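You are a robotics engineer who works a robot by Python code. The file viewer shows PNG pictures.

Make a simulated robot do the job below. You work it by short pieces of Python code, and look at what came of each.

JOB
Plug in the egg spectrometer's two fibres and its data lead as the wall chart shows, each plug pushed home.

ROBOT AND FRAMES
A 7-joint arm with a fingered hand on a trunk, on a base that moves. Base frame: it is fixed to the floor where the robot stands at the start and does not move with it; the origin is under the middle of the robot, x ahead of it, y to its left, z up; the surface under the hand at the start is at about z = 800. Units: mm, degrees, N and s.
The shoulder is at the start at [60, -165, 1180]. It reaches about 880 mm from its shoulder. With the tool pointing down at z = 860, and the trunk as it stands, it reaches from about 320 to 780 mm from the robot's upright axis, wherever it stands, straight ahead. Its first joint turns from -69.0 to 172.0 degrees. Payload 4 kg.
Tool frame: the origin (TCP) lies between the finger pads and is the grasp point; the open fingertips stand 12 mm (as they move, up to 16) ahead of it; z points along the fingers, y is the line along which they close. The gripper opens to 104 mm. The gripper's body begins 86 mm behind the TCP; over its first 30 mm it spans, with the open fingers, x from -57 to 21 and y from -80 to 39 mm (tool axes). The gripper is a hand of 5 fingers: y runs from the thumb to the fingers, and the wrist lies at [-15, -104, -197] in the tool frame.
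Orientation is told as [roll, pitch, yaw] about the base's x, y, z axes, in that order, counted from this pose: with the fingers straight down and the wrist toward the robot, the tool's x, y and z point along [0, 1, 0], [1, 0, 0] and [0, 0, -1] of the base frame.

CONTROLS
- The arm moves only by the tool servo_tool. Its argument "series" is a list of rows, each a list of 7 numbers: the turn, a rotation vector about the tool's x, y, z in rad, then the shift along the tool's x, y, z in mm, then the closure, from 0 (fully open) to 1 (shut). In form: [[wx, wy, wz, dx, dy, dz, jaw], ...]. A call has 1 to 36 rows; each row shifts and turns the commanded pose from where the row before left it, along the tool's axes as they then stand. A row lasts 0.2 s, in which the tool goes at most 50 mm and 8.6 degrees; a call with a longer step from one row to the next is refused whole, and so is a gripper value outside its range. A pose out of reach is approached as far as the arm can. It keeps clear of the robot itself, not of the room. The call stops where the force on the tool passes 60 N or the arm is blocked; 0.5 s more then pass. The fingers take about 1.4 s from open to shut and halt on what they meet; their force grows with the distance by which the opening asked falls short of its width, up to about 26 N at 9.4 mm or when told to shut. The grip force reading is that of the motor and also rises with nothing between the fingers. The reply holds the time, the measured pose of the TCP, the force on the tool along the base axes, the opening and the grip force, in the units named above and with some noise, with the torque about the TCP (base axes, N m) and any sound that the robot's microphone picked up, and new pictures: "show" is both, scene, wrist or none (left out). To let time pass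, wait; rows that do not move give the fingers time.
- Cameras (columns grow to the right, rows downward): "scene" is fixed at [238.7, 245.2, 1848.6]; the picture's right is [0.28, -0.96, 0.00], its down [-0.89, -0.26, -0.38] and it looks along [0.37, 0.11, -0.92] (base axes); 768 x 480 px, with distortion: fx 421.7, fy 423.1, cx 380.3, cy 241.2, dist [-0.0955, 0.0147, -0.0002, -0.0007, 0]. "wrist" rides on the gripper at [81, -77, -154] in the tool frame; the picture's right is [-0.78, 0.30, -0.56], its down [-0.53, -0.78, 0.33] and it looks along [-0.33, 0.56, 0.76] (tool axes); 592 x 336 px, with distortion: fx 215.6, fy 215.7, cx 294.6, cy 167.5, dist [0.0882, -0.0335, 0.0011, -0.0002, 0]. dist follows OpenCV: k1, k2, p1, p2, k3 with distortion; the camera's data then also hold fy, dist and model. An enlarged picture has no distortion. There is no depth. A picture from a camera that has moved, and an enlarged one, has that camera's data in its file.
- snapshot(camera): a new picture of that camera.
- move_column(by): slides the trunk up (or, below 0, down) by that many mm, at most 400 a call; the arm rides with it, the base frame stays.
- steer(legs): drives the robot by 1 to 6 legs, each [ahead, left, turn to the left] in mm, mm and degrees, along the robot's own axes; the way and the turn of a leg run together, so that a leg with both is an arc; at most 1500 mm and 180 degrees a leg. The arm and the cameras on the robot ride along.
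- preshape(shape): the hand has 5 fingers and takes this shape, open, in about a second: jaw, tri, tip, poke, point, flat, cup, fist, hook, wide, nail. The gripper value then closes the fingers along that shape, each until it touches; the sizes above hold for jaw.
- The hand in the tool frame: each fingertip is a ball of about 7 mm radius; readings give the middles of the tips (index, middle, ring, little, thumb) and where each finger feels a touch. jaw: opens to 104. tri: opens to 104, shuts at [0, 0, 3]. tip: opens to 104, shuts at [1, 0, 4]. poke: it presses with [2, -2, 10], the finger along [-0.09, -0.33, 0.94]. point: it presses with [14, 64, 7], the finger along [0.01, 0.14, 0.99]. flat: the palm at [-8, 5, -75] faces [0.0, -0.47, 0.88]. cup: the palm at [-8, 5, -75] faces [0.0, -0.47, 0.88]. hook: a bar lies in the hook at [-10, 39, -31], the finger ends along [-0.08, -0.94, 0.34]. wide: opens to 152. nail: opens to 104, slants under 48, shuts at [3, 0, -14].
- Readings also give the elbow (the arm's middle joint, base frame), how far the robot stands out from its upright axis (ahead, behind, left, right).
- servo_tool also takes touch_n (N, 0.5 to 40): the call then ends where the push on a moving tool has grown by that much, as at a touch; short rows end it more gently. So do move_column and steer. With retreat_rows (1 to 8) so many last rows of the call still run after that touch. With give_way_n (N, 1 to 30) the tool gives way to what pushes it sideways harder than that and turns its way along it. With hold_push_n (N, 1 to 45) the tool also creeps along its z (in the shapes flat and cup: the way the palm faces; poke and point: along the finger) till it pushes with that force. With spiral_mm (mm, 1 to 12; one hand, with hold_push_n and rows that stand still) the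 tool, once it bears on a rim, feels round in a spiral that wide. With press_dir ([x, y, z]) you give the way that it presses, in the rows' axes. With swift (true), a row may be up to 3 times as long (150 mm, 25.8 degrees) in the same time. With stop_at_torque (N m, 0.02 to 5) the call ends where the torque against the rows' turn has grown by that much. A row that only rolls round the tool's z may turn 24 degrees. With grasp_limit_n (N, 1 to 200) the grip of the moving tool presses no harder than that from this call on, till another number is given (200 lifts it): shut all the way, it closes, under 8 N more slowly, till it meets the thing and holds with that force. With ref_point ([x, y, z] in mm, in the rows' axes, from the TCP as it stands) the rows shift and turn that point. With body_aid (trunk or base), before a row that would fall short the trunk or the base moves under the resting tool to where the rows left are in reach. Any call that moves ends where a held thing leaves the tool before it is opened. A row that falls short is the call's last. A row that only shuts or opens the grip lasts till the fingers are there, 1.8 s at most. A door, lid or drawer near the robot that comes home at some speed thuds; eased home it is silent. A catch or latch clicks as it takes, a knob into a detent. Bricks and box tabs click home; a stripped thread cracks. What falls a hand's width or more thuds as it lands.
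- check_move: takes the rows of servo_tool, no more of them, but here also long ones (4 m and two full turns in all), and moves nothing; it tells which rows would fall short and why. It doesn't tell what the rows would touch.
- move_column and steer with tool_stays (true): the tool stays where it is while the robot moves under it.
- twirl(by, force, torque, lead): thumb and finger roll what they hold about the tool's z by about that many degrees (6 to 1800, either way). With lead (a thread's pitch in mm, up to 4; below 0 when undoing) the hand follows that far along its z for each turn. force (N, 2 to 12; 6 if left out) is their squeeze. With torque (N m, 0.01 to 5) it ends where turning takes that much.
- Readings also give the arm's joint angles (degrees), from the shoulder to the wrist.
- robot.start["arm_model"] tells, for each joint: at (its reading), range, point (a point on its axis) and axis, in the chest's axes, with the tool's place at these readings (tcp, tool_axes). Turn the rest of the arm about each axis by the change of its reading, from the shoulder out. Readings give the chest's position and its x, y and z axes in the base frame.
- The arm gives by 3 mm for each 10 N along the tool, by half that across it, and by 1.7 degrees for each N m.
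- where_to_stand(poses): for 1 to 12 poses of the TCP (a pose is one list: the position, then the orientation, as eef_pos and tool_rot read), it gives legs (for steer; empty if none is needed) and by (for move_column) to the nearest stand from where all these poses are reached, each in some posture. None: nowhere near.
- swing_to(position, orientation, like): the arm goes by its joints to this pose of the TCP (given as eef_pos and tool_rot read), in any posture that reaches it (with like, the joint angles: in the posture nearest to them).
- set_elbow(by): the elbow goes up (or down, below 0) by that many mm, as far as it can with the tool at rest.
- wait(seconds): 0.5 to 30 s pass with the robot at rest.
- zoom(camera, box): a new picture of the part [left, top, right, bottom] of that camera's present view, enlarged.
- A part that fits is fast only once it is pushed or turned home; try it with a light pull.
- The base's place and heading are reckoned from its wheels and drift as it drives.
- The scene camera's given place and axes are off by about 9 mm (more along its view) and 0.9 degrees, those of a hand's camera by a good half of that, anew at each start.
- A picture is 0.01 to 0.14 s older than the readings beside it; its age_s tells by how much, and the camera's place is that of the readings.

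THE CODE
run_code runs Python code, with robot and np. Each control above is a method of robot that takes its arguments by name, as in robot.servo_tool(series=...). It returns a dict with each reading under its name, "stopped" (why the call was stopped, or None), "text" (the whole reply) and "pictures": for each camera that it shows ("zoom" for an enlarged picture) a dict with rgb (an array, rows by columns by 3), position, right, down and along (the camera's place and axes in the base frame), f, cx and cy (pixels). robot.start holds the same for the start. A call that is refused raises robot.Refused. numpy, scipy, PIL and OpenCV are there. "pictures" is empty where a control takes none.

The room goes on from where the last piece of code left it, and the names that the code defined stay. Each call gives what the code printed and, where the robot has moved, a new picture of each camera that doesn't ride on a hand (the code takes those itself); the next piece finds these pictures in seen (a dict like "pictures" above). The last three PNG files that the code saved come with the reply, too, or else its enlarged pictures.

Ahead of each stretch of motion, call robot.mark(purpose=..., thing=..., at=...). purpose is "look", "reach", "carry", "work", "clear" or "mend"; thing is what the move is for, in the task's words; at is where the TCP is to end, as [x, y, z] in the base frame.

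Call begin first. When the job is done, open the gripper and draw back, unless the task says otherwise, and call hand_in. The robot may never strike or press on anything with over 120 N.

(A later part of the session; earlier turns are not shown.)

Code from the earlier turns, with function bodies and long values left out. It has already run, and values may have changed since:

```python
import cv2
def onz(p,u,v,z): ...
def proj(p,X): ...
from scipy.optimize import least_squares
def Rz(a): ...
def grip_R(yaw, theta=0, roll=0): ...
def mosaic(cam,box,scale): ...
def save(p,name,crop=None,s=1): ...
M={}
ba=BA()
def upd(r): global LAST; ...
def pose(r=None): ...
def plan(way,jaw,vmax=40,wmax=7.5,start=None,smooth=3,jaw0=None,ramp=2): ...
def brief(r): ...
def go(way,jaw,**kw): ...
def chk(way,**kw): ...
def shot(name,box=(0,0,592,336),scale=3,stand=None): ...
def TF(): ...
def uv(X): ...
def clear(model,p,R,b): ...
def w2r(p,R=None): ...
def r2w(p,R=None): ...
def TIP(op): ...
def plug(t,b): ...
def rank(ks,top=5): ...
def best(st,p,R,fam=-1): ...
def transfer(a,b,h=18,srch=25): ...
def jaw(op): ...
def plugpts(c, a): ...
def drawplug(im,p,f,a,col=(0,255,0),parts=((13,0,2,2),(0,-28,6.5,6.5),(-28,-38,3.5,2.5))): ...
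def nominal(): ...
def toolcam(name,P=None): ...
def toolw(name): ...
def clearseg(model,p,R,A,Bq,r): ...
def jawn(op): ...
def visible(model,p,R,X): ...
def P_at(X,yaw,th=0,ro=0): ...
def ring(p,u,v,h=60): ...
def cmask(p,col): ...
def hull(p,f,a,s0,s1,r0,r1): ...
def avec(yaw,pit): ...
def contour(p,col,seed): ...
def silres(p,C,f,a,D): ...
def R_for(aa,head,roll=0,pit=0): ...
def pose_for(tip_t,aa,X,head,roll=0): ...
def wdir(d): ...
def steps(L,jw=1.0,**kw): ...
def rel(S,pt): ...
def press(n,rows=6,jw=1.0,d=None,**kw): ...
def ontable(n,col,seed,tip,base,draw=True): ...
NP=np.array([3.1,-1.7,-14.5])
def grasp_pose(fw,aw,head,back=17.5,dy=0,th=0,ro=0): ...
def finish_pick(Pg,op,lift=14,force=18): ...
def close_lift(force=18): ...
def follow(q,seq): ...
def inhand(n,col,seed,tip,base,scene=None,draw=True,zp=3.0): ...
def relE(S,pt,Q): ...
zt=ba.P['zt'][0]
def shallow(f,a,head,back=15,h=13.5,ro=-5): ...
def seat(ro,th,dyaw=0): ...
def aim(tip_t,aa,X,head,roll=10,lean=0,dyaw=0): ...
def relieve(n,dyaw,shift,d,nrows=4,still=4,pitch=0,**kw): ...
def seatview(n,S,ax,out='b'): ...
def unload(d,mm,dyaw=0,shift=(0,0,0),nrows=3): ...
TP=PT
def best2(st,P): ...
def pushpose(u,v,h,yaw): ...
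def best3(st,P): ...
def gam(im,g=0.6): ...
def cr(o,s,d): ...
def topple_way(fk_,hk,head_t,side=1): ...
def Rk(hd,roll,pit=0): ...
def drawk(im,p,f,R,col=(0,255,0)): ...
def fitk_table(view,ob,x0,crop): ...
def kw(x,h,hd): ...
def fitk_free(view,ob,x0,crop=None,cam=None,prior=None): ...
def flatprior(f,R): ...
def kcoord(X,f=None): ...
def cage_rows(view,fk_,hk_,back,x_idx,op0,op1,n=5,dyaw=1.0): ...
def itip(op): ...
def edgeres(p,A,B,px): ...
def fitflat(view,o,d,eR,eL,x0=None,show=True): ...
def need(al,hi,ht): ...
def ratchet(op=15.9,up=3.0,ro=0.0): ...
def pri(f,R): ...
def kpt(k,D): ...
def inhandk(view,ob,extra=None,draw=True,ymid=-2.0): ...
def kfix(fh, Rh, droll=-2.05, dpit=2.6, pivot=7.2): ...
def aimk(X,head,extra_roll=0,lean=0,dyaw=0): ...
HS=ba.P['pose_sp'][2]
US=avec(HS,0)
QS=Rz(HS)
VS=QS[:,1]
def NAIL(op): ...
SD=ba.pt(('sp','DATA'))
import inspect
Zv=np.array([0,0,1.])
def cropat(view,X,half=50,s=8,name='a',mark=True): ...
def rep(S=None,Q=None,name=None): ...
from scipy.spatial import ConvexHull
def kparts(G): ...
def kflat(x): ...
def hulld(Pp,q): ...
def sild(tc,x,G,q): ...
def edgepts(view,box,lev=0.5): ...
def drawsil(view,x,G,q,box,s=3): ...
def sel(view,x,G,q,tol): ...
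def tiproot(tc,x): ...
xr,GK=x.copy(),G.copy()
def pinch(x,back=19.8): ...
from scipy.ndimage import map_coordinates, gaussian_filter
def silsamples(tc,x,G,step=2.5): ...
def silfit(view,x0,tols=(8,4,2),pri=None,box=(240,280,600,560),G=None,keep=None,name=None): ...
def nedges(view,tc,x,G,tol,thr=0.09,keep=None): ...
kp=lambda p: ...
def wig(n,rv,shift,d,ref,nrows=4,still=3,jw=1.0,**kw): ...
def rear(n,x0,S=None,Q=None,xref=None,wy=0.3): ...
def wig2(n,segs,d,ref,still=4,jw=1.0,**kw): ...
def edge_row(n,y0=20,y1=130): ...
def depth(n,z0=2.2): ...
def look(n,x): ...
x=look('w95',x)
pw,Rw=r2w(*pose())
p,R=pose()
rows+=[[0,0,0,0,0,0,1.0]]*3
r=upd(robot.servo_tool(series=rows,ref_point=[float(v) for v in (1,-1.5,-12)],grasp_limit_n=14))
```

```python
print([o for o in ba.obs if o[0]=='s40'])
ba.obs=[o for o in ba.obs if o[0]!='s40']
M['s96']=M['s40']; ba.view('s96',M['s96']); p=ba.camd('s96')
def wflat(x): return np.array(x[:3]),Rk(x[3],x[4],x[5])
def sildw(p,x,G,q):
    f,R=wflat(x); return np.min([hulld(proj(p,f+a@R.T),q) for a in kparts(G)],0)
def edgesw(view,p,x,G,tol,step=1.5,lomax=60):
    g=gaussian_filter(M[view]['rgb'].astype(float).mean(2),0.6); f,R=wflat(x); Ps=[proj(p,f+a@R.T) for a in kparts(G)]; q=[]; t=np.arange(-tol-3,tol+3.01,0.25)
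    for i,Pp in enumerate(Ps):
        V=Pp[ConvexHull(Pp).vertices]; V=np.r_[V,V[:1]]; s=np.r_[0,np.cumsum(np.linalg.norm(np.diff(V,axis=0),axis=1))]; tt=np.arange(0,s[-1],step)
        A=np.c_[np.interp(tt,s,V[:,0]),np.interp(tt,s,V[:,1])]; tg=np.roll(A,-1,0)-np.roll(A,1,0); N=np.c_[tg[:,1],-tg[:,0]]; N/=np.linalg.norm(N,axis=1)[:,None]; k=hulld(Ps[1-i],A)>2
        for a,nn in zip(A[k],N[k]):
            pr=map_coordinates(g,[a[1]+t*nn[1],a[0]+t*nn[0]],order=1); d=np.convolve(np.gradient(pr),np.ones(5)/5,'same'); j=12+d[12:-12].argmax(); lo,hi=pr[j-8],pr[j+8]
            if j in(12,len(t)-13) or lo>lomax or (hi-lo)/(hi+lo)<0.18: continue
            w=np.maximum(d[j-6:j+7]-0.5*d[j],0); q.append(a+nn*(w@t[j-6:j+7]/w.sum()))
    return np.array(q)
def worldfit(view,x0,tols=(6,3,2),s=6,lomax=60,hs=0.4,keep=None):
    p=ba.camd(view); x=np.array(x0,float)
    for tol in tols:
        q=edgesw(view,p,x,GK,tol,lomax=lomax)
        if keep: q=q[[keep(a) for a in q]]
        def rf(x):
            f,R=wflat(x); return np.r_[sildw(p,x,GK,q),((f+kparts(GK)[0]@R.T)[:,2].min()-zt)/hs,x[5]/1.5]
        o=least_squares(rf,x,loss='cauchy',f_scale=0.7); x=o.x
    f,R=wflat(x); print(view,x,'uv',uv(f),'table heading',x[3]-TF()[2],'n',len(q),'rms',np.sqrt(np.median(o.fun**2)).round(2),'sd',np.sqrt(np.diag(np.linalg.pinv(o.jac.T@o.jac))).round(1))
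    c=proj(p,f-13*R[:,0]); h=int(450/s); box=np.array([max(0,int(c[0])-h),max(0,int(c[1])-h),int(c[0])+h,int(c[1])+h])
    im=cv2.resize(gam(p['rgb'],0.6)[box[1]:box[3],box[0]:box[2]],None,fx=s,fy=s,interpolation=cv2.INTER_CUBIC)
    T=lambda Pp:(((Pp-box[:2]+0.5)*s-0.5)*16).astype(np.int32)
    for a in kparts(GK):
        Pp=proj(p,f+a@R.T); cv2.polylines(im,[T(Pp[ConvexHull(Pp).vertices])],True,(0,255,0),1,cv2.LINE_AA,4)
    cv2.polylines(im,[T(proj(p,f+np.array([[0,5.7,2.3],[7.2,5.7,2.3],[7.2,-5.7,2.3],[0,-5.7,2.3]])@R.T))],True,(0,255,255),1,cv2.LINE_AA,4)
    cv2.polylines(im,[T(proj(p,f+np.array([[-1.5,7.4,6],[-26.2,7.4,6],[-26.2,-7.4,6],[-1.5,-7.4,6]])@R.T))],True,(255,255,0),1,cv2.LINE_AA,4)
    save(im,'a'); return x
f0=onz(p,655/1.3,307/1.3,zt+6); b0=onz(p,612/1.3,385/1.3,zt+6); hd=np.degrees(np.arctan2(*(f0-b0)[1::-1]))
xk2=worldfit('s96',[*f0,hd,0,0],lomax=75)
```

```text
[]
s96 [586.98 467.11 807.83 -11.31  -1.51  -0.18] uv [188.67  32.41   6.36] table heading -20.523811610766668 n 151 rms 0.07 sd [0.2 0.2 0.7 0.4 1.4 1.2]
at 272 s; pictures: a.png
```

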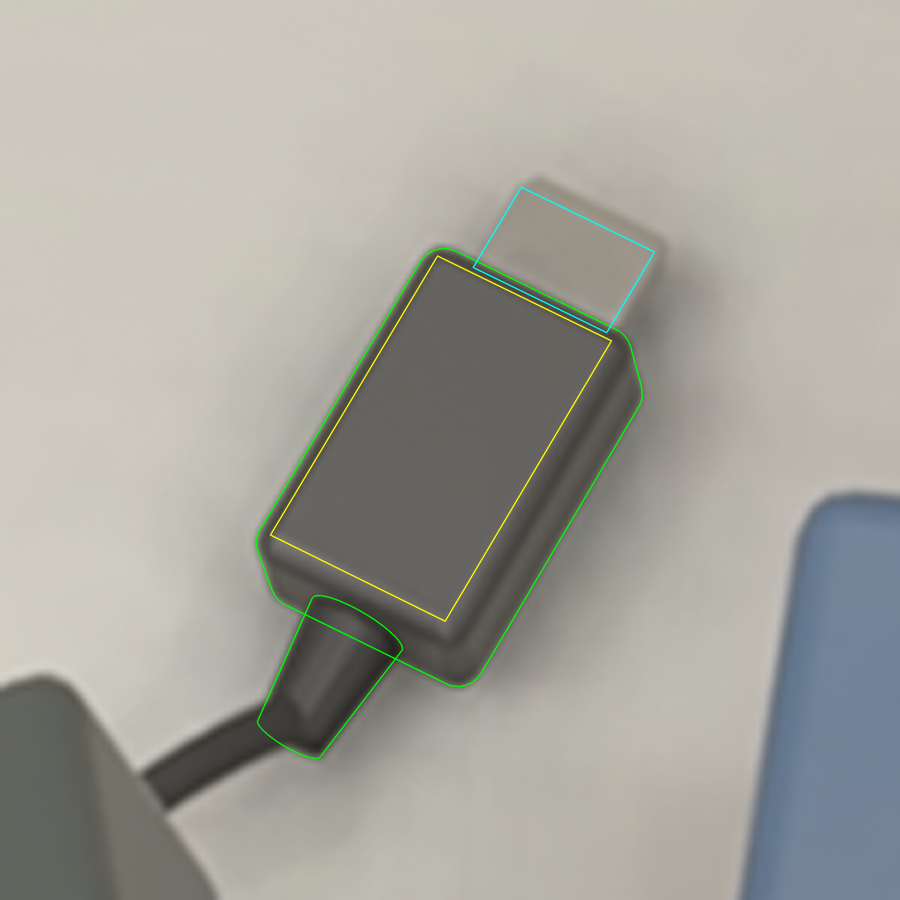

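```python
print(NP)
fk,Rk2=wflat(xk2); hk=xk2[3]-TF()[2]
for back in (19,14):
  X=uv(fk-back*Rk2[:,0]); print('back',back,X)
  for th in (0,-10,-20):
    for ro in (0,-6):
        print(th,ro,[ (d,)+clear(NAIL(26),*TP(X[0],X[1],6.6,hk+d,ro,th),'sp') for d in (0,10,20,30,40,50,60)])
print(ba.P['dim_ro'],ba.P['pose_ro4'],uv(ba.pt(('ro4','RDATA'))))
```

```text
[  3.1  -1.7 -14.5]
back 19 [170.87  39.08   6.3 ]
0 0 [(0, -6.4, 1), (10, -8.4, 1), (20, -9.3, 2), (30, -14.4, 2), (40, -14.3, 6), (50, -19.7, 6), (60, -13.4, 6)]
0 -6 [(0, 0.8, 1), (10, -2.1, 1), (20, -1.8, 2), (30, -7.2, 2), (40, -9.1, 2), (50, -13.9, 3), (60, -17.2, 6)]
-10 0 [(0, -3.2, 1), (10, -5.2, 2), (20, -8.4, 2), (30, -5.7, 6), (40, -10.3, 6), (50, -9.7, 6), (60, -5.2, 3)]
-10 -6 [(0, 2.1, 1), (10, 2.6, 2), (20, -1.2, 2), (30, -1.0, 2), (40, -3.0, 6), (50, -7.4, 3), (60, -6.4, 6)]
-20 0 [(0, -4.0, 2), (10, -1.6, 2), (20, -0.2, 6), (30, -2.1, 3), (40, -1.8, 3), (50, -1.6, 3), (60, 1.9, 3)]
-20 -6 [(0, 4.2, 2), (10, 4.5, 2), (20, 5.8, 2), (30, 5.3, 6), (40, 3.2, 3), (50, 1.3, 3), (60, 1.1, 3)]
back 14 [175.55  37.32   6.31]
0 0 [(0, -8.0, 1), (10, -4.7, 2), (20, -11.1, 2), (30, -9.7, 2), (40, -16.1, 6), (50, -15.9, 6), (60, -15.2, 6)]
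0 -6 [(0, -0.3, 1), (10, -0.3, 1), (20, -3.6, 2), (30, -8.9, 2), (40, -9.5, 6), (50, -15.7, 3), (60, -12.5, 6)]
-10 0 [(0, -1.8, 2), (10, -6.9, 2), (20, -4.5, 2), (30, -7.5, 6), (40, -10.5, 3), (50, -6.3, 3), (60, -2.2, 6)]
-10 -6 [(0, 5.0, 1), (10, 1.0, 2), (20, -0.6, 2), (30, 0.1, 6), (40, -4.6, 6), (50, -6.8, 3), (60, -3.0, 6)]
-20 0 [(0, -2.1, 2), (10, 1.3, 2), (20, -0.3, 6), (30, -1.2, 3), (40, -0.5, 3), (50, 1.0, 3), (60, 5.5, 3)]
-20 -6 [(0, 5.1, 2), (10, 6.5, 2), (20, 7.0, 2), (30, 4.9, 3), (40, 3.3, 3), (50, 1.7, 3), (60, 4.1, 3)]
[128.   148.15 121.05] [356.39  98.85  20.07] [-170.61 -308.35   35.66]
at 272 s; pictures: none, as the robot has not moved
```

```python
SR=ba.pt(('ro4','RDATA')); HR=ba.P['pose_ro4'][2]; QR=Rz(HR); UR,VR=QR[:,0],QR[:,1]
st=(-94.7,846.4,26.8,1210)
for back in (19,15):
    for th in (0,5,10,15,20):
        R=grip_R(HR,th,0); Pp=(SR-back*UR-R@np.array([2,-1.5,-11.5]),R); print(back,th,clear(NAIL(12),*Pp,'ro4'),np.round(best2(st,w2r(*Pp))[0],1),np.round(best2((*st[:3],1150),w2r(*Pp))[0],1),best2(st,w2r(*Pp))[1])
X=uv(fk-19*Rk2[:,0])
for th in (0,-8,-15):
    for ro in (-5,-8):
        print(th,ro,[ (d,)+clear(NAIL(22),*TP(X[0],X[1],8,hk+d,ro,th),'sp') for d in (-20,-10,-5,0,5,10)])
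for th,ro,dv in ((-8,-7,0),(10,0,35),(10,0,45)):
    Pp=TP(X[0],X[1]+dv,7,hk,ro,th); print(clear(NAIL(22),*Pp,'sp'),clear(NAIL(22),*Pp,'table'),clear(NAIL(22),*Pp,'eg'),best2(st,w2r(*Pp)))
```

```text
19 0 (-2.0, 0) 23.0 26.6 [ 116.3   124.05 -123.29   45.6    65.56  -39.41   35.42]
19 5 (4.3, 0) 22.1 25.5 [ 114.99  124.88 -123.44   44.87   73.87  -35.85   31.73]
19 10 (10.3, 4) 21.6 24.5 [ 113.9   125.44 -124.35   43.66   84.16  -32.43   26.43]
19 15 (10.7, 4) 20.9 23.3 [ 113.01  125.68 -126.13   41.97   97.06  -29.4    18.97]
19 20 (11.0, 4) 20.4 22.3 [ 114.17  126.35 -126.61   39.71  108.48  -28.52    9.96]
15 0 (-6.0, 0) 23.1 27.0 [ 116.11  123.57 -123.92   45.66   65.75  -39.29   36.2 ]
15 5 (0.3, 0) 22.6 25.9 [ 114.79  124.43 -124.04   44.98   73.98  -35.69   32.57]
15 10 (6.3, 4) 22.0 24.3 [ 113.69  125.02 -124.92   43.84   84.17  -32.21   27.32]
15 15 (6.7, 4) 20.9 23.7 [ 114.75  126.11 -124.5    42.2    93.06  -30.59   20.14]
15 20 (7.0, 4) 20.2 22.6 [ 115.8   126.8  -124.8    40.03  103.91  -29.52   11.67]
0 -5 [(-20, -2.5, 0), (-10, -2.0, 0), (-5, 0.6, 0), (0, -0.4, 1), (5, -2.4, 1), (10, -3.3, 1)]
0 -8 [(-20, -1.1, 0), (-10, -0.5, 0), (-5, 1.7, 0), (0, 3.3, 1), (5, 1.5, 1), (10, 0.5, 1)]
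-8 -5 [(-20, -4.0, 0), (-10, -0.4, 1), (-5, -1.0, 1), (0, -0.4, 1), (5, 1.2, 1), (10, 1.7, 2)]
-8 -8 [(-20, -2.3, 0), (-10, 1.8, 0), (-5, 3.0, 1), (0, 3.3, 1), (5, 4.3, 1), (10, 5.3, 1)]
-15 -5 [(-20, -3.1, 0), (-10, 0.7, 1), (-5, 2.5, 1), (0, 3.8, 1), (5, 2.0, 2), (10, 0.8, 2)]
-15 -8 [(-20, -1.7, 0), (-10, 4.1, 0), (-5, 5.3, 1), (0, 6.1, 1), (5, 6.2, 2), (10, 4.9, 2)]
(2.0, 1) (-2.6, 4) (87.7, 3) (np.float64(30.19485509975874), array([  74.31,   56.07, -116.81,   43.87,   76.94,  -84.2 ,  121.53]))
(26.7, 0) (-1.0, 0) (66.2, 3) (np.float64(29.61530966580699), array([ 49.53,  68.69, -73.72,  71.14,  49.77, -85.38, 142.01]))
(36.5, 0) (-1.0, 0) (66.2, 3) (np.float64(28.260328848960114), array([ 52.2 ,  68.46, -77.41,  72.2 ,  50.86, -85.69, 143.74]))
at 272 s; pictures: none, as the robot has not moved
```

```python
def pathclear(way,start,op=24,boxes=('sp','eg','ls','ro4'),**kw):
    rows,pts=plan(way,0,start=start,vmax=8,wmax=2,**kw); out={}
    for b in boxes:
        c=[clear(NAIL(op),q[0],q[1],b) for q in pts]; i=int(np.argmin([a[0] for a in c])); out[b]=(c[i],uv(pts[i][0]).round(0))
    return out
pw,Rw=r2w(*pose()); Xp=uv(pw+Rw@NP); print(Xp)
P1=TP(Xp[0]+1,Xp[1]-4.5,Xp[2],-2,10,0); P2=TP(Xp[0]-4,Xp[1]-6,Xp[2]+45,-1,9,0)
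print(P1[0]-pw, clear(NAIL(21),*P1,'eg'),clear(NAIL(21),*P1,'sp'),clear(NAIL(21),*P2,'eg'),clear(NAIL(21),*P2,'sp'))
wayk=[TP(Xp[0]-6,Xp[1]-6,125,-2,7,0),TP(X[0]-10,X[1]+14,135,hk+3,-8,-8),TP(X[0]+2,X[1]+10,70,hk+3,-8,-8),TP(X[0],X[1]+1,24,hk+3,-8,-8)]
print(pathclear(wayk,P2)); print(pathclear([P2],P1,21))
chk([w2r(*a) for a in [P1,P2]+wayk])
```

```text
[-15.78 -29.07  42.58]
[ 1.38 -3.74  0.08] (4.0, 4) (-0.6, 0) (15.2, 4) (11.4, 0)
{'sp': ((5.1, 1), array([165.,  38.,  10.])), 'eg': ((16.5, 4), array([-23., -34.,  76.])), 'ls': ((143.6, 0), array([-23., -34.,  76.])), 'ro4': ((123.6, 1), array([-23., -34.,  76.]))}
{'sp': ((0.0, 0), array([-18., -33.,  31.])), 'eg': ((4.1, 4), array([-18., -33.,  31.])), 'ls': ((136.2, 0), array([-18., -33.,  31.])), 'ro4': ((119.7, 1), array([-20., -33.,  43.]))}
12 rows: every row is in reach
fingertips at the last pose, as now bent (base frame): [[563.0, 460.0, 826.0], [561.0, 483.0, 869.0], [547.0, 488.0, 878.0], [536.0, 492.0, 884.0], [566.0, 487.0, 824.0]]
at 272 s; pictures: scene
```

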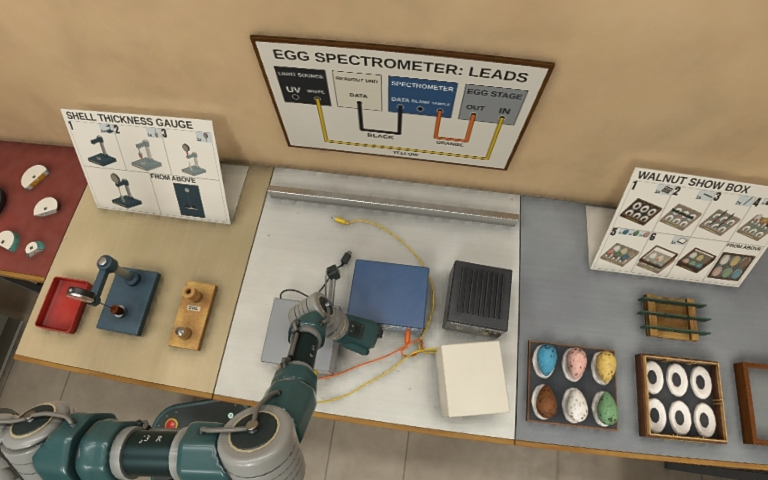

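```python
robot.mark(purpose='clear',thing='black data lead at spectrometer DATA',at=[float(v) for v in w2r(*P2)[0]])
p,R=pose(); jw=1-21/104
def wrow(R,rv,sh,j): return [*map(float,R.T@wdir(np.radians(np.array(rv,float)))),*map(float,R.T@wdir(np.array(sh,float))),float(j)]
rows=[wrow(R,1.2*US,0.7*US-2.8*VS,1.0),wrow(R,1.2*US,0.5*US-2.8*VS,jw),wrow(R,0.6*US,-0.4*VS,jw),wrow(R,0*US,0*US,jw)]
r=upd(robot.servo_tool(series=rows,ref_point=[1,-1.5,-12.])); brief(r); print(r['fingertips']); rep()
if r['opening']>17 and np.linalg.norm(r['ft_force'])<3:
    r=steps([5*Zv]*3+[5*Zv-0.7*US-0.3*VS]*6,jw=jw,touch_n=4); rep()
shot('w97',(0,0,592,336),2)
```

```text
stop: None | pos [391.6, 371.4, 829.4] rot [0.5, 10.2, -84.4] F [0.1, 2.0, -0.7] T [-0.06, 0.0, -0.01] open 21.6 grip 0.0 q [48.5, 106.5, -91.9, 96.7, 65.5, -55.8, 119.2] chest [-92.4, 841.7, 1209.3]
   > touch: [-, -, -, -, [3.7, -13.0, -15.9]]
   > joints allow a turn about the tool's z of: [120.0, -190.0]
[[2.5, 18.1, -12.1], [-9.0, -4.1, -47.3], [-24.6, -8.0, -54.1], [-35.9, -8.4, -62.2], [2.5, -19.4, -15.2]]
tip [11.37 -3.22  2.55] F [ 0.43  1.96 -0.7 ] T [-59.18   9.86 -10.  ] tips [2.5, 18.1, -12.1] [2.5, -19.4, -15.2]
stop: None | pos [387.3, 367.9, 875.2] rot [0.5, 10.2, -84.4] F [-0.1, -0.2, 0.8] T [0.04, 0.05, 0.01] open 20.7 grip 0.0 q [49.2, 111.9, -87.3, 100.3, 68.4, -59.9, 114.8] chest [-92.8, 841.4, 1209.3]
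   > joints allow a turn about the tool's z of: [110.0, -360.0]
tip [ 6.55 -5.97 48.35] F [-0.13 -0.18  0.8 ] T [47.68 42.74 10.  ] tips [2.5, 18.1, -12.1] [2.0, -17.4, -14.3]
at 276 s; pictures: scene, w97.png
```

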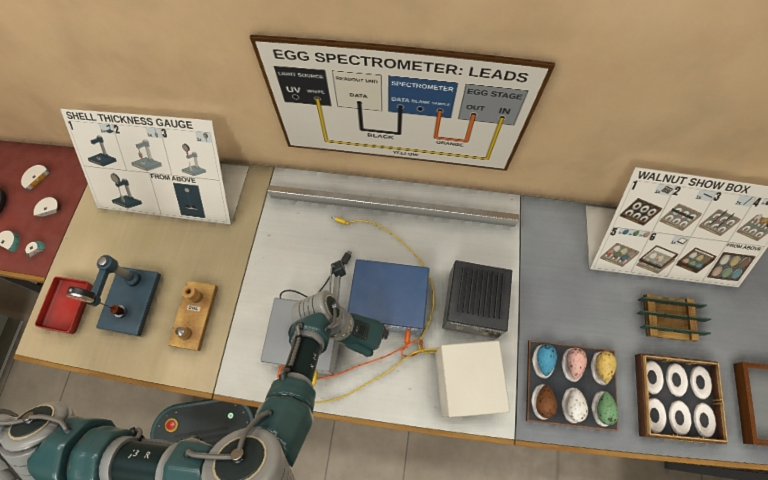

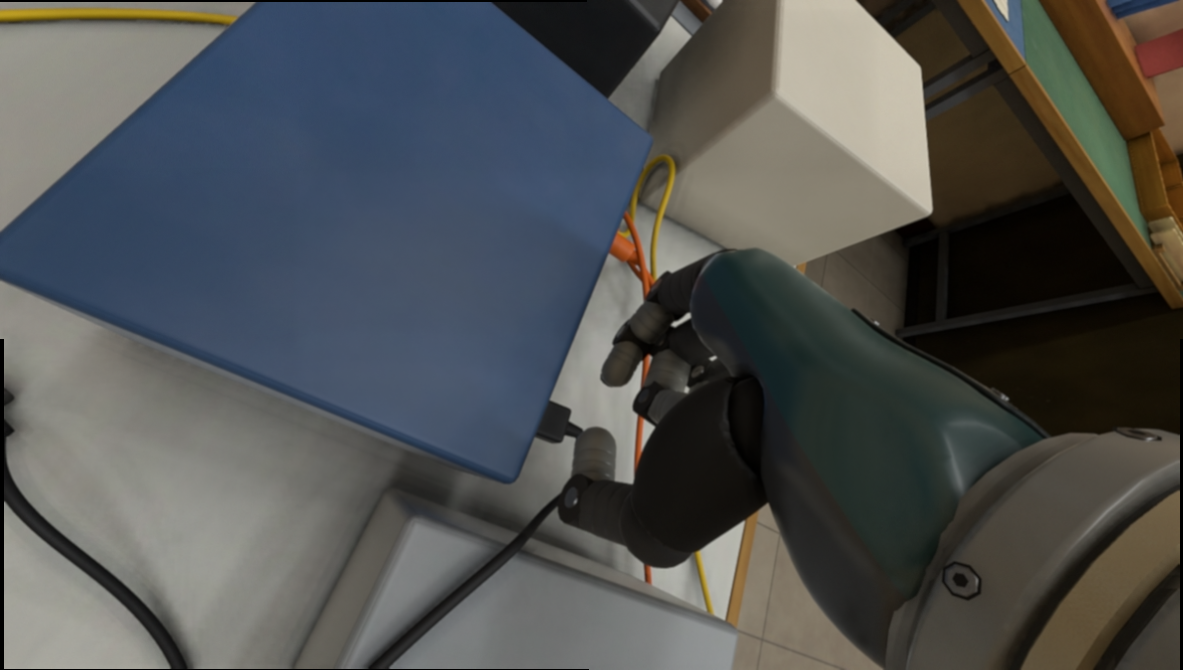

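```python
wayk=[TP(Xp[0]-6,Xp[1]-6,128,-2,7,0),TP(X[0]-10,X[1]+14,138,hk+3,-8,-8),TP(X[0]+2,X[1]+11,70,hk+3,-8,-8),TP(X[0],X[1]+2.5,26,hk+3,-8,-8)]
robot.mark(purpose='reach',thing='other plug of the black data lead',at=[float(v) for v in w2r(*TP(X[0],X[1],9,hk+3,-8,-8))[0]])
r=go([w2r(*a) for a in wayk],1-25/104,vmax=30)
shot('w98',(230,110,400,290),6); ba.view('w98',M['w98'],stand=4); save(gam(M['w98']['rgb']),'b')
xk2b=worldfit('w98',xk2,tols=(12,6,3,2),s=2.5,lomax=50)
```

```text
stop: None | pos [565.3, 472.9, 815.1] rot [-7.9, -7.9, -98.1] F [0.1, 0.5, -0.3] T [-0.01, -0.01, -0.01] open 25.3 grip 0.0 q [53.5, 61.1, -68.4, 53.0, 45.9, -98.3, 116.2] chest [-91.0, 842.4, 1206.6]
   > joints allow a turn about the tool's z of: [20.0, -160.0]
   rows 13 err [ 2.6  -1.9   1.19] [ 0.09 -0.11 -0.02]
w98 [584.32 467.4  805.49 -11.2   -0.23  -0.1 ] uv [186.08  33.12   4.02] table heading -20.415226780932517 n 169 rms 0.06 sd [0.2 0.2 0.3 1.  2.3 1.2]
at 280 s; pictures: scene, w98.png, b.png, a.png
```

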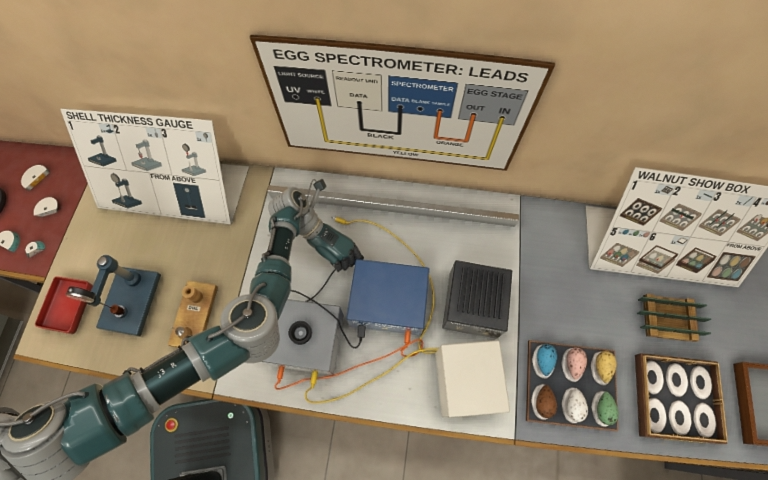

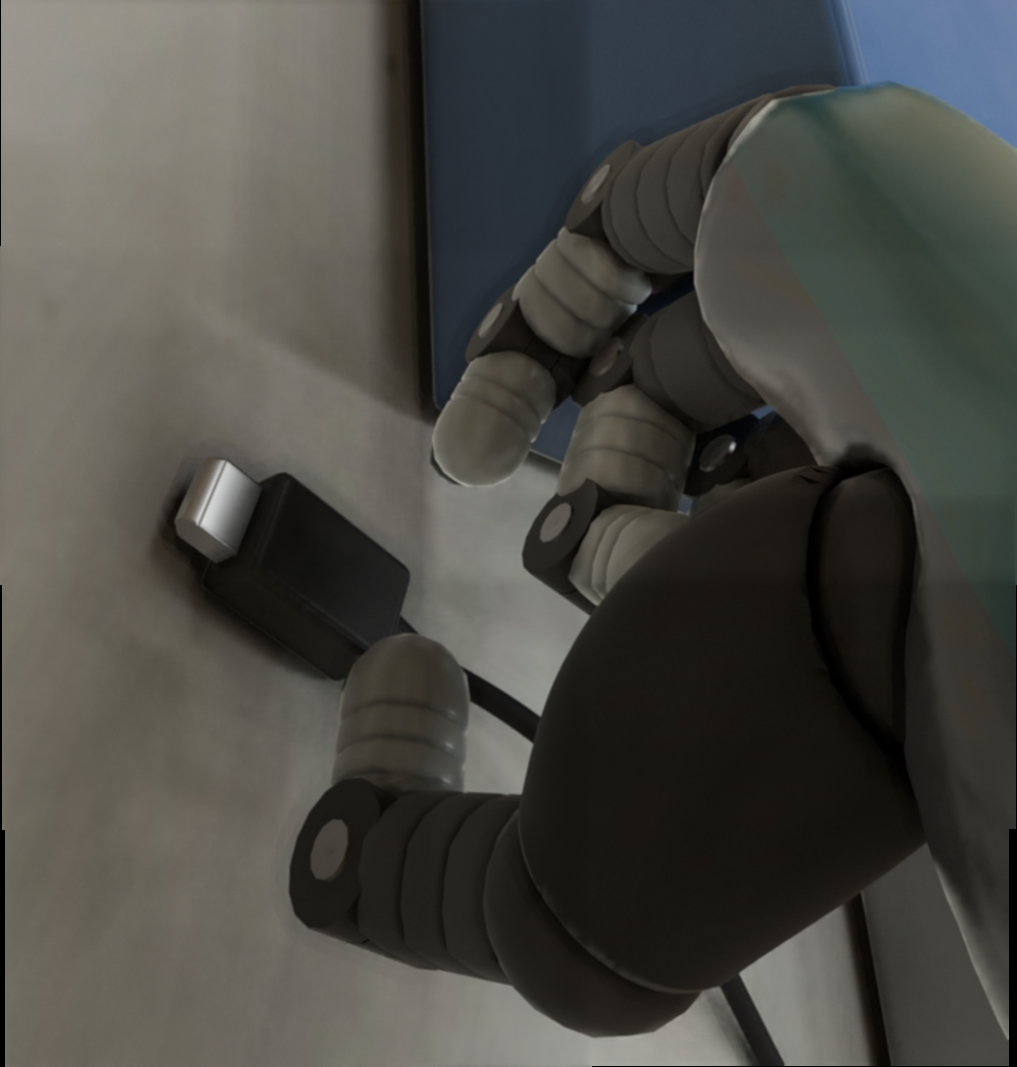

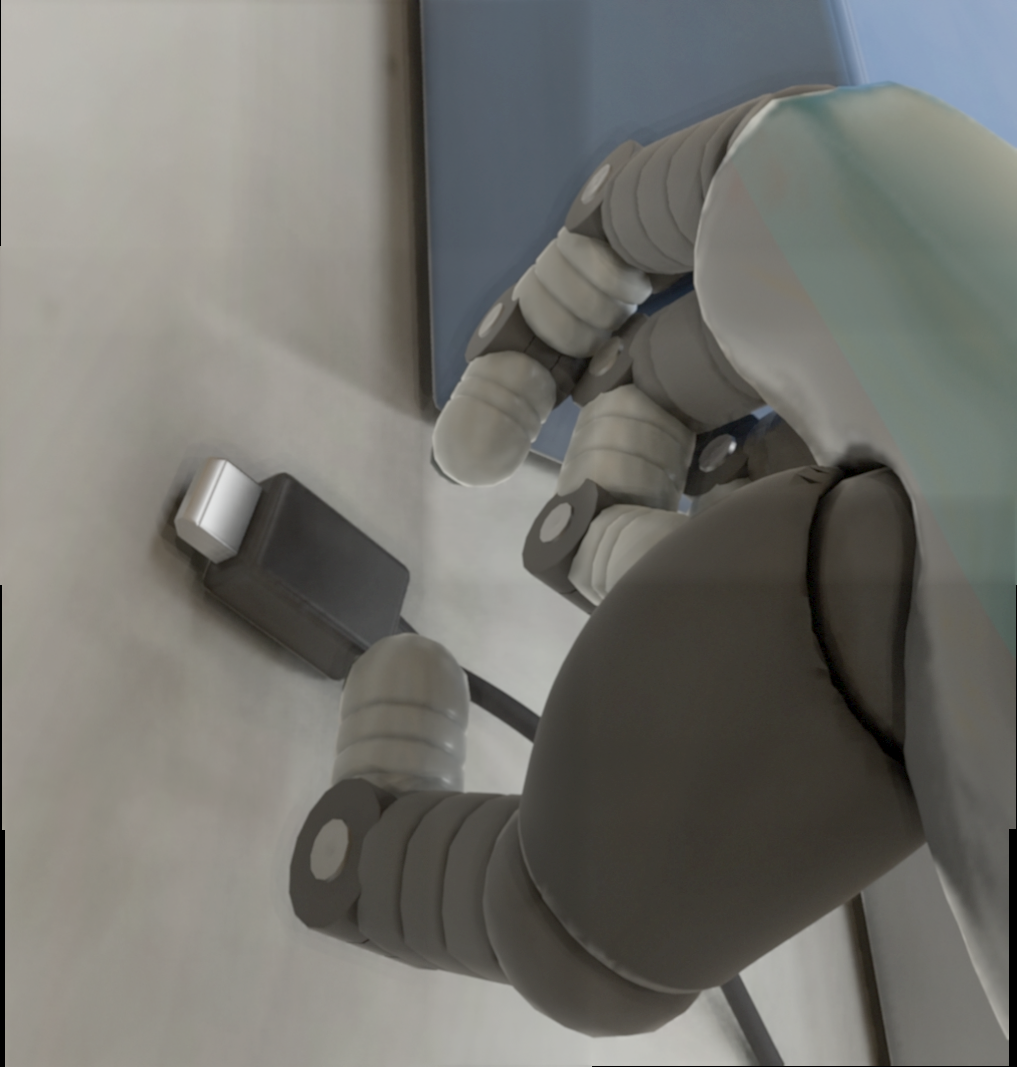

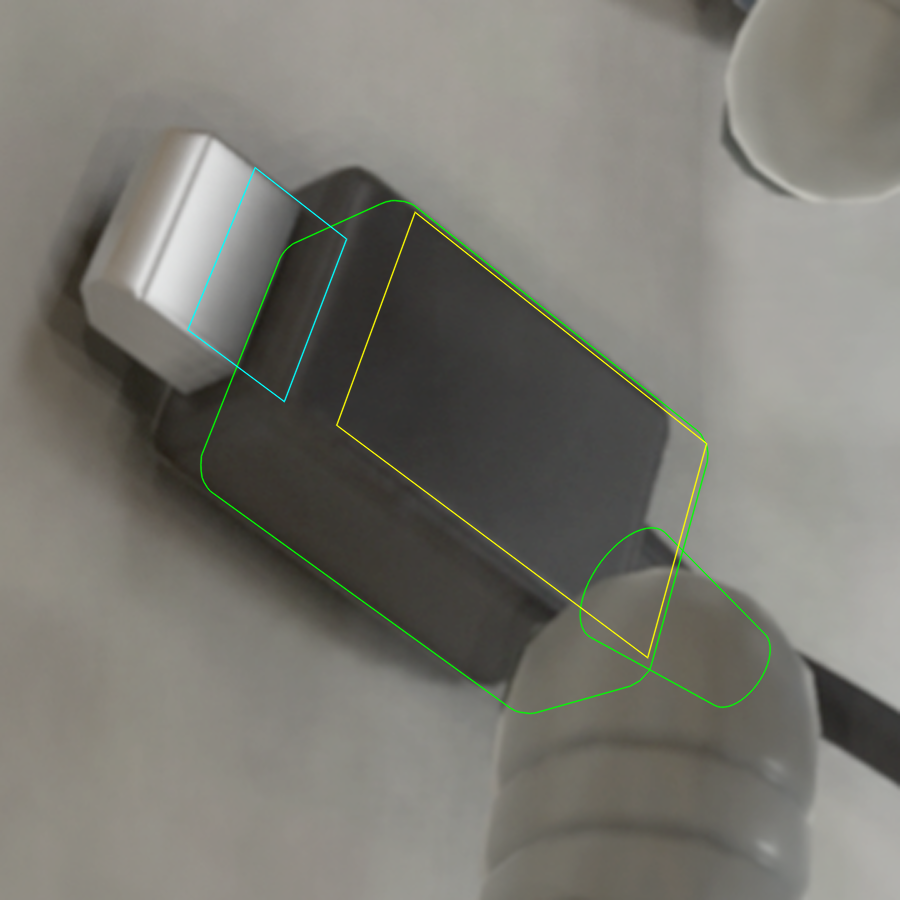

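```python
x0=xk2b.copy(); x0[:3]+=3.3*wflat(x0)[1][:,0]
xk2b=worldfit('w98',x0,tols=(8,4,2),s=2.5,lomax=50,keep=lambda a: a[1]<630)
M['s98']=mosaic('scene',[330,300,410,360],6); ba.view('s98',M['s98']); p=ba.camd('s98'); im=gam(p['rgb'],0.7)
c=proj(p,SD-14*US); s=5; box=np.array([int(c[0])-70,int(c[1])-70,int(c[0])+70,int(c[1])+70]); im=cv2.resize(im[box[1]:box[3],box[0]:box[2]],None,fx=s,fy=s,interpolation=cv2.INTER_CUBIC)
for a in kparts(GK):
    Pp=proj(p,SD-0.7*US+a@QS.T); cv2.polylines(im,[(((Pp[ConvexHull(Pp).vertices]-box[:2]+0.5)*s-0.5)*16).astype(np.int32)],True,(0,255,0),1,cv2.LINE_AA,4)
save(im,'b')
```

```text
w98 [588.76 467.86 807.16 -10.63   0.87  -0.72] uv [190.54  32.87   5.69] table heading -19.84449905883104 n 183 rms 0.05 sd [0.6 0.6 0.9 0.5 0.7 0.6]
at 280 s; pictures: a.png, b.png
```

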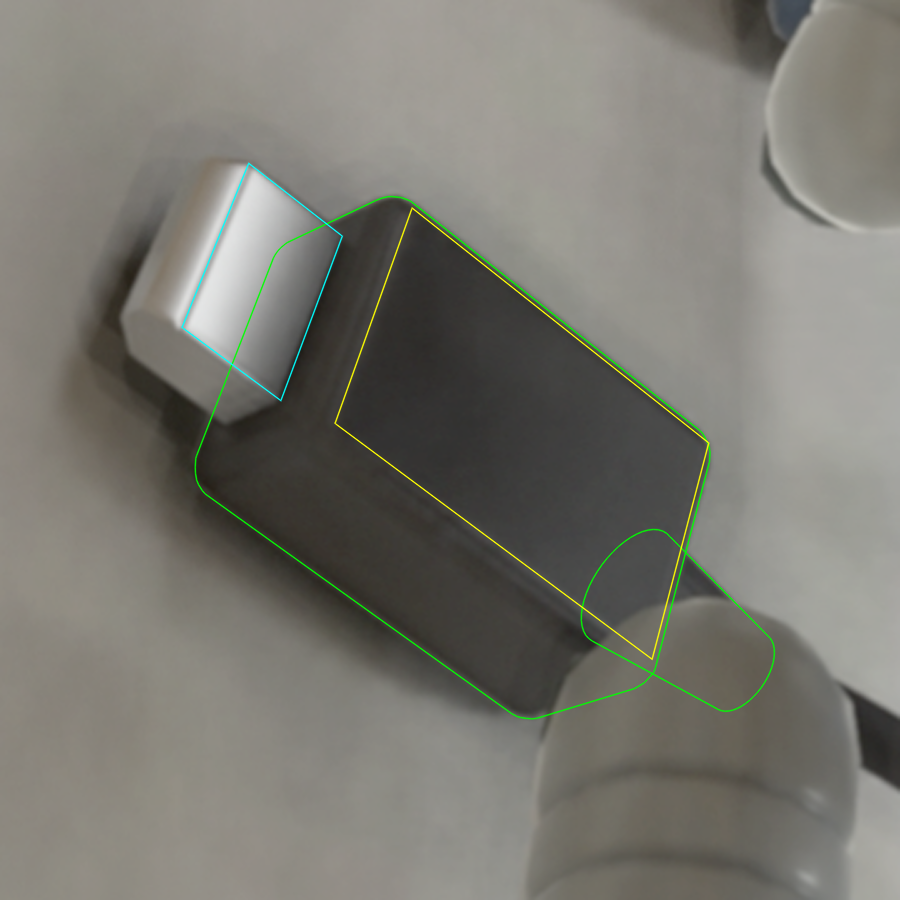

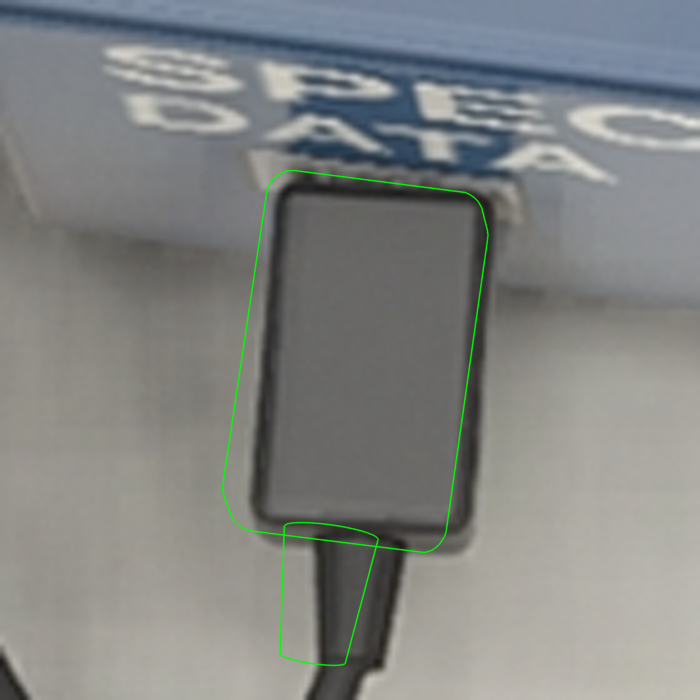

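```python
def seatk(view,S,H,s=5,lomax=75,keep=None,name='b'):
    p=ba.camd(view); Q=Rz(H); x=np.array([*(S-1.0*Q[:,0]),H,0,0.])
    for tol in (8,4,2):
        q=edgesw(view,p,x,GK,tol,lomax=lomax)
        if keep: q=q[[keep(a) for a in q]]
        o=least_squares(lambda x:np.r_[sildw(p,x,GK,q),(x[2]-S[2])/0.1,x[5]/1.,x[4]/3],x,loss='cauchy',f_scale=0.7); x=o.x
    print('front rel socket',Q.T@(x[:3]-S),'yaw',round(x[3]-H,1),'roll,pitch',x[4:],'n',len(q))
    c=proj(p,S-14*Q[:,0]); h=int(350/s); box=np.array([max(0,int(c[0])-h),max(0,int(c[1])-h),int(c[0])+h,int(c[1])+h]); im=cv2.resize(gam(p['rgb'],0.7)[box[1]:box[3],box[0]:box[2]],None,fx=s,fy=s,interpolation=cv2.INTER_CUBIC); f,R=wflat(x)
    for a in kparts(GK):
        Pp=proj(p,f+a@R.T); cv2.polylines(im,[(((Pp[ConvexHull(Pp).vertices]-box[:2]+0.5)*s-0.5)*16).astype(np.int32)],True,(0,255,0),1,cv2.LINE_AA,4)
    cv2.polylines(im,[(((proj(p,S+np.array([[0,11,7.5],[0,-11,7.5],[0,-11,-7.5],[0,11,-7.5]])@Q.T)-box[:2]+0.5)*s-0.5)*16).astype(np.int32)],True,(255,0,0),1,cv2.LINE_AA,4)
    save(im,name); return x
seatk('s98',SD,HS,lomax=90)
```

```text
front rel socket [-1.15 -0.48  0.  ] yaw 4.3 roll,pitch [1.57 3.19] n 166
at 280 s; pictures: b.png
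```

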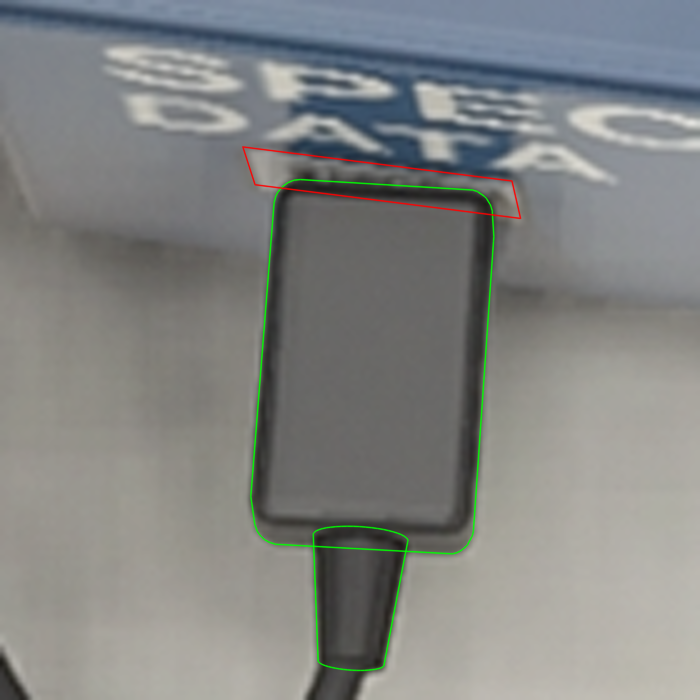

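```python
fk,Rk2=wflat(xk2b); hk=xk2b[3]-TF()[2]; X=uv(fk-18.5*Rk2[:,0]); print(X,hk)
def TPt(u,v,hd,ro,th,op,gap=-0.3):
    Pp=TP(u,v,10,hd,ro,th); c=clear(NAIL(op),*Pp,'table')[0]; return TP(u,v,10-c+gap,hd,ro,th)
lft=np.array([-np.sin(np.radians(hk)),np.cos(np.radians(hk))])
def at(s): return X[:2]+s*lft
W1=[TP(*at(1.5),17,hk+3,-8,-8),TPt(*at(1.5),hk+3,-8,-8,25)]
W2=[TPt(*at(9),hk+3,-6,-6,25),TPt(*at(16),hk+2,-3,0,25),TPt(*at(25),hk+1,0,8,25)]
for a in W1+W2: print(uv(a[0]+a[1]@NP),clear(NAIL(25),*a,'sp'),best2(st,w2r(*a))[0].round(1))
print(pathclear(W1+W2,r2w(*pose()),25,boxes=('sp',)))
r=go([w2r(*a) for a in W1],1-25/104,vmax=5,touch_n=3,smooth=0)
if not r['stopped']:
    robot.mark(purpose='work',thing='slide the black plug clear of the spectrometer',at=[float(v) for v in w2r(*W2[-1])[0]])
    r=go([w2r(*a) for a in W2],1-25/104,vmax=4,wmax=2.5,touch_n=4)
print(r['fingertips'])
shot('w99',(230,130,400,280),6); ba.view('w99',M['w99'],stand=4); save(gam(M['w99']['rgb']),'b')
```

```text
[173.14  39.15   5.45] -19.84449905883104
[173.65  40.56  17.  ] (7.1, 1) 29.8
[173.65  40.56   9.9 ] (7.1, 1) 30.5
[176.2   47.61   9.2 ] (10.3, 1) 31.0
[178.57  54.2    8.2 ] (12.1, 1) 34.4
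[181.63  62.66   7.7 ] (19.6, 1) 33.1
{'sp': ((6.1, 1), array([167.,  38.,  11.]))}
stop: None | pos [564.0, 474.9, 797.0] rot [-7.9, -8.3, -97.6] F [-0.1, -0.5, 0.0] T [0.0, 0.03, 0.02] open 25.3 grip 0.0 q [52.1, 59.4, -68.5, 50.9, 45.3, -96.4, 116.7] chest [-91.1, 842.4, 1206.6]
   > joints allow a turn about the tool's z of: [20.0, -100.0]
   rows 6 err [-1.64  0.71 -0.81] [-0.31 -0.06 -0.2 ]
stop: None | pos [574.0, 498.7, 792.6] rot [8.0, 0.3, -99.3] F [-0.5, -0.4, 0.3] T [-0.03, -0.04, -0.02] open 25.4 grip 0.2 q [45.8, 67.9, -65.8, 68.3, 47.7, -86.4, 135.4] chest [-90.7, 842.0, 1208.3]
   > joints allow a turn about the tool's z of: [60.0, -100.0]
   rows 10 err [-0.08 -0.03 -1.78] [ 0.3  -0.05  0.08]
[[2.4, 20.3, -13.1], [-9.0, -4.1, -47.3], [-24.6, -8.0, -54.1], [-35.9, -8.4, -62.2], [2.5, -21.4, -15.1]]
at 284 s; pictures: scene, w99.png, b.png
```

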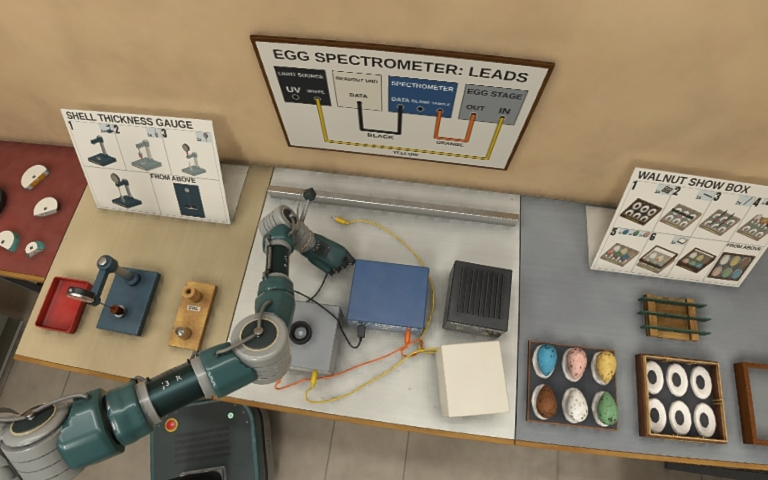

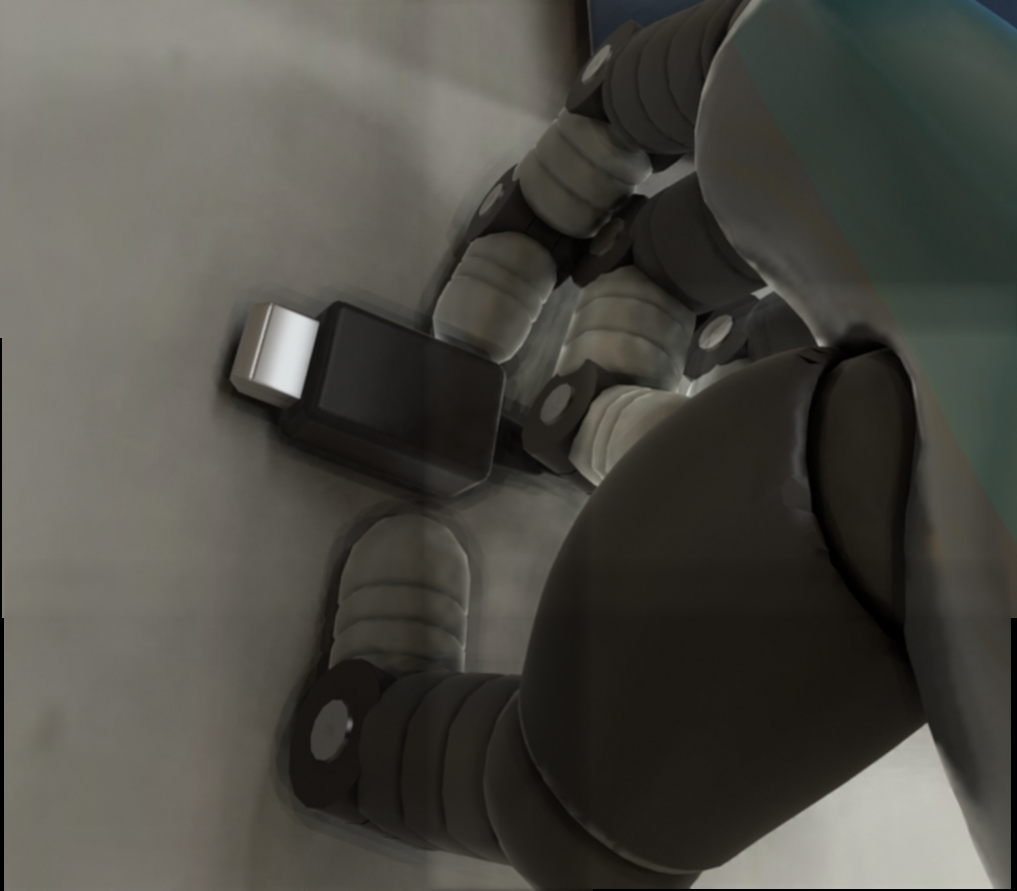

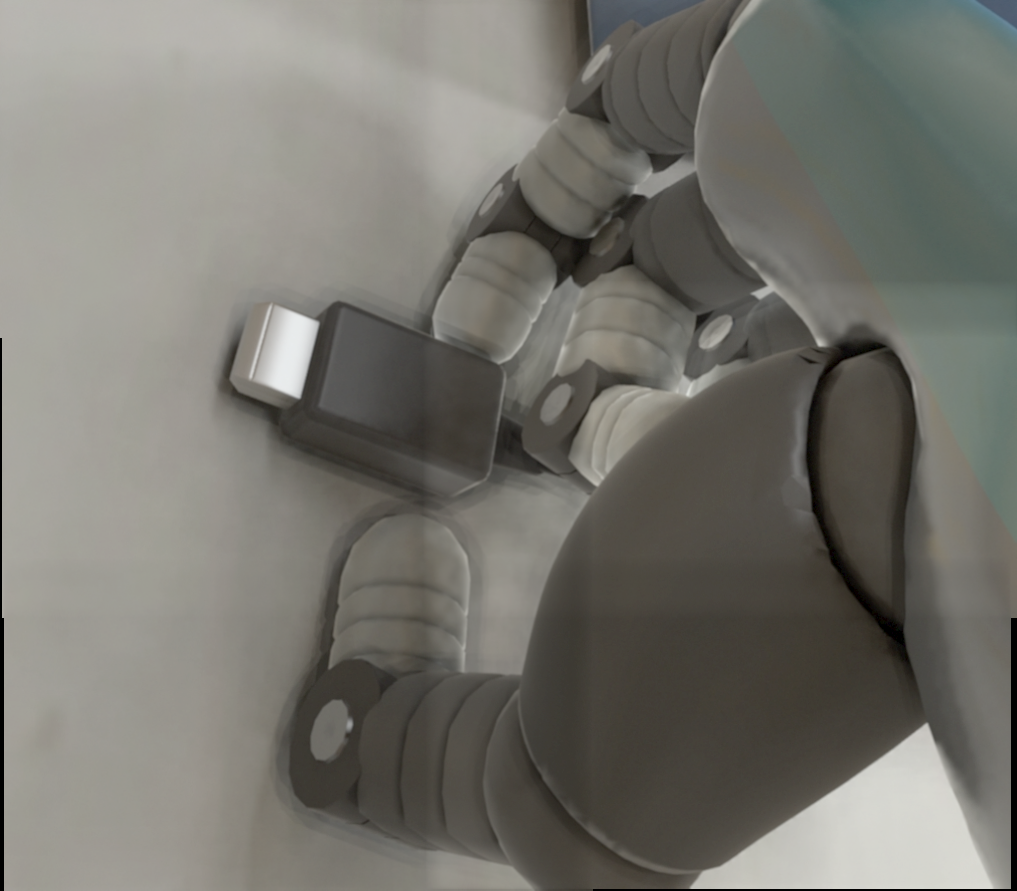

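```python
p=ba.camd('w99'); f0=onz(p,309,361,zt+8.3); b0=onz(p,498,425,zt+12); hd=np.degrees(np.arctan2(*(f0-b0)[1::-1])); f0[2]=zt+6
xk2c=worldfit('w99',[*f0,hd,0,0],tols=(8,4,2),s=2.5,lomax=45,keep=lambda a: a[0]<520 and (a[1]<420 or a[0]>470))
fk,Rk2=wflat(xk2c); pw,Rw=toolw('w99'); print('in tool',Rw.T@(fk-pw),Rw.T@Rk2[:,0]); pw2,Rw2=r2w(*pose()); print(pw-pw2)
```

```text
w99 [595.25 489.24 805.38  -2.01  -0.25  -0.54] uv [200.37  52.93   3.91] table heading -11.218718363049284 n 215 rms 0.23 sd [0.1 0.2 0.4 0.3 0.8 0.5]
in tool [24.41  0.32 -7.13] [ 0.98 -0.13  0.13]
[-1.36 -0.87  2.35]
at 284 s; pictures: a.png
```

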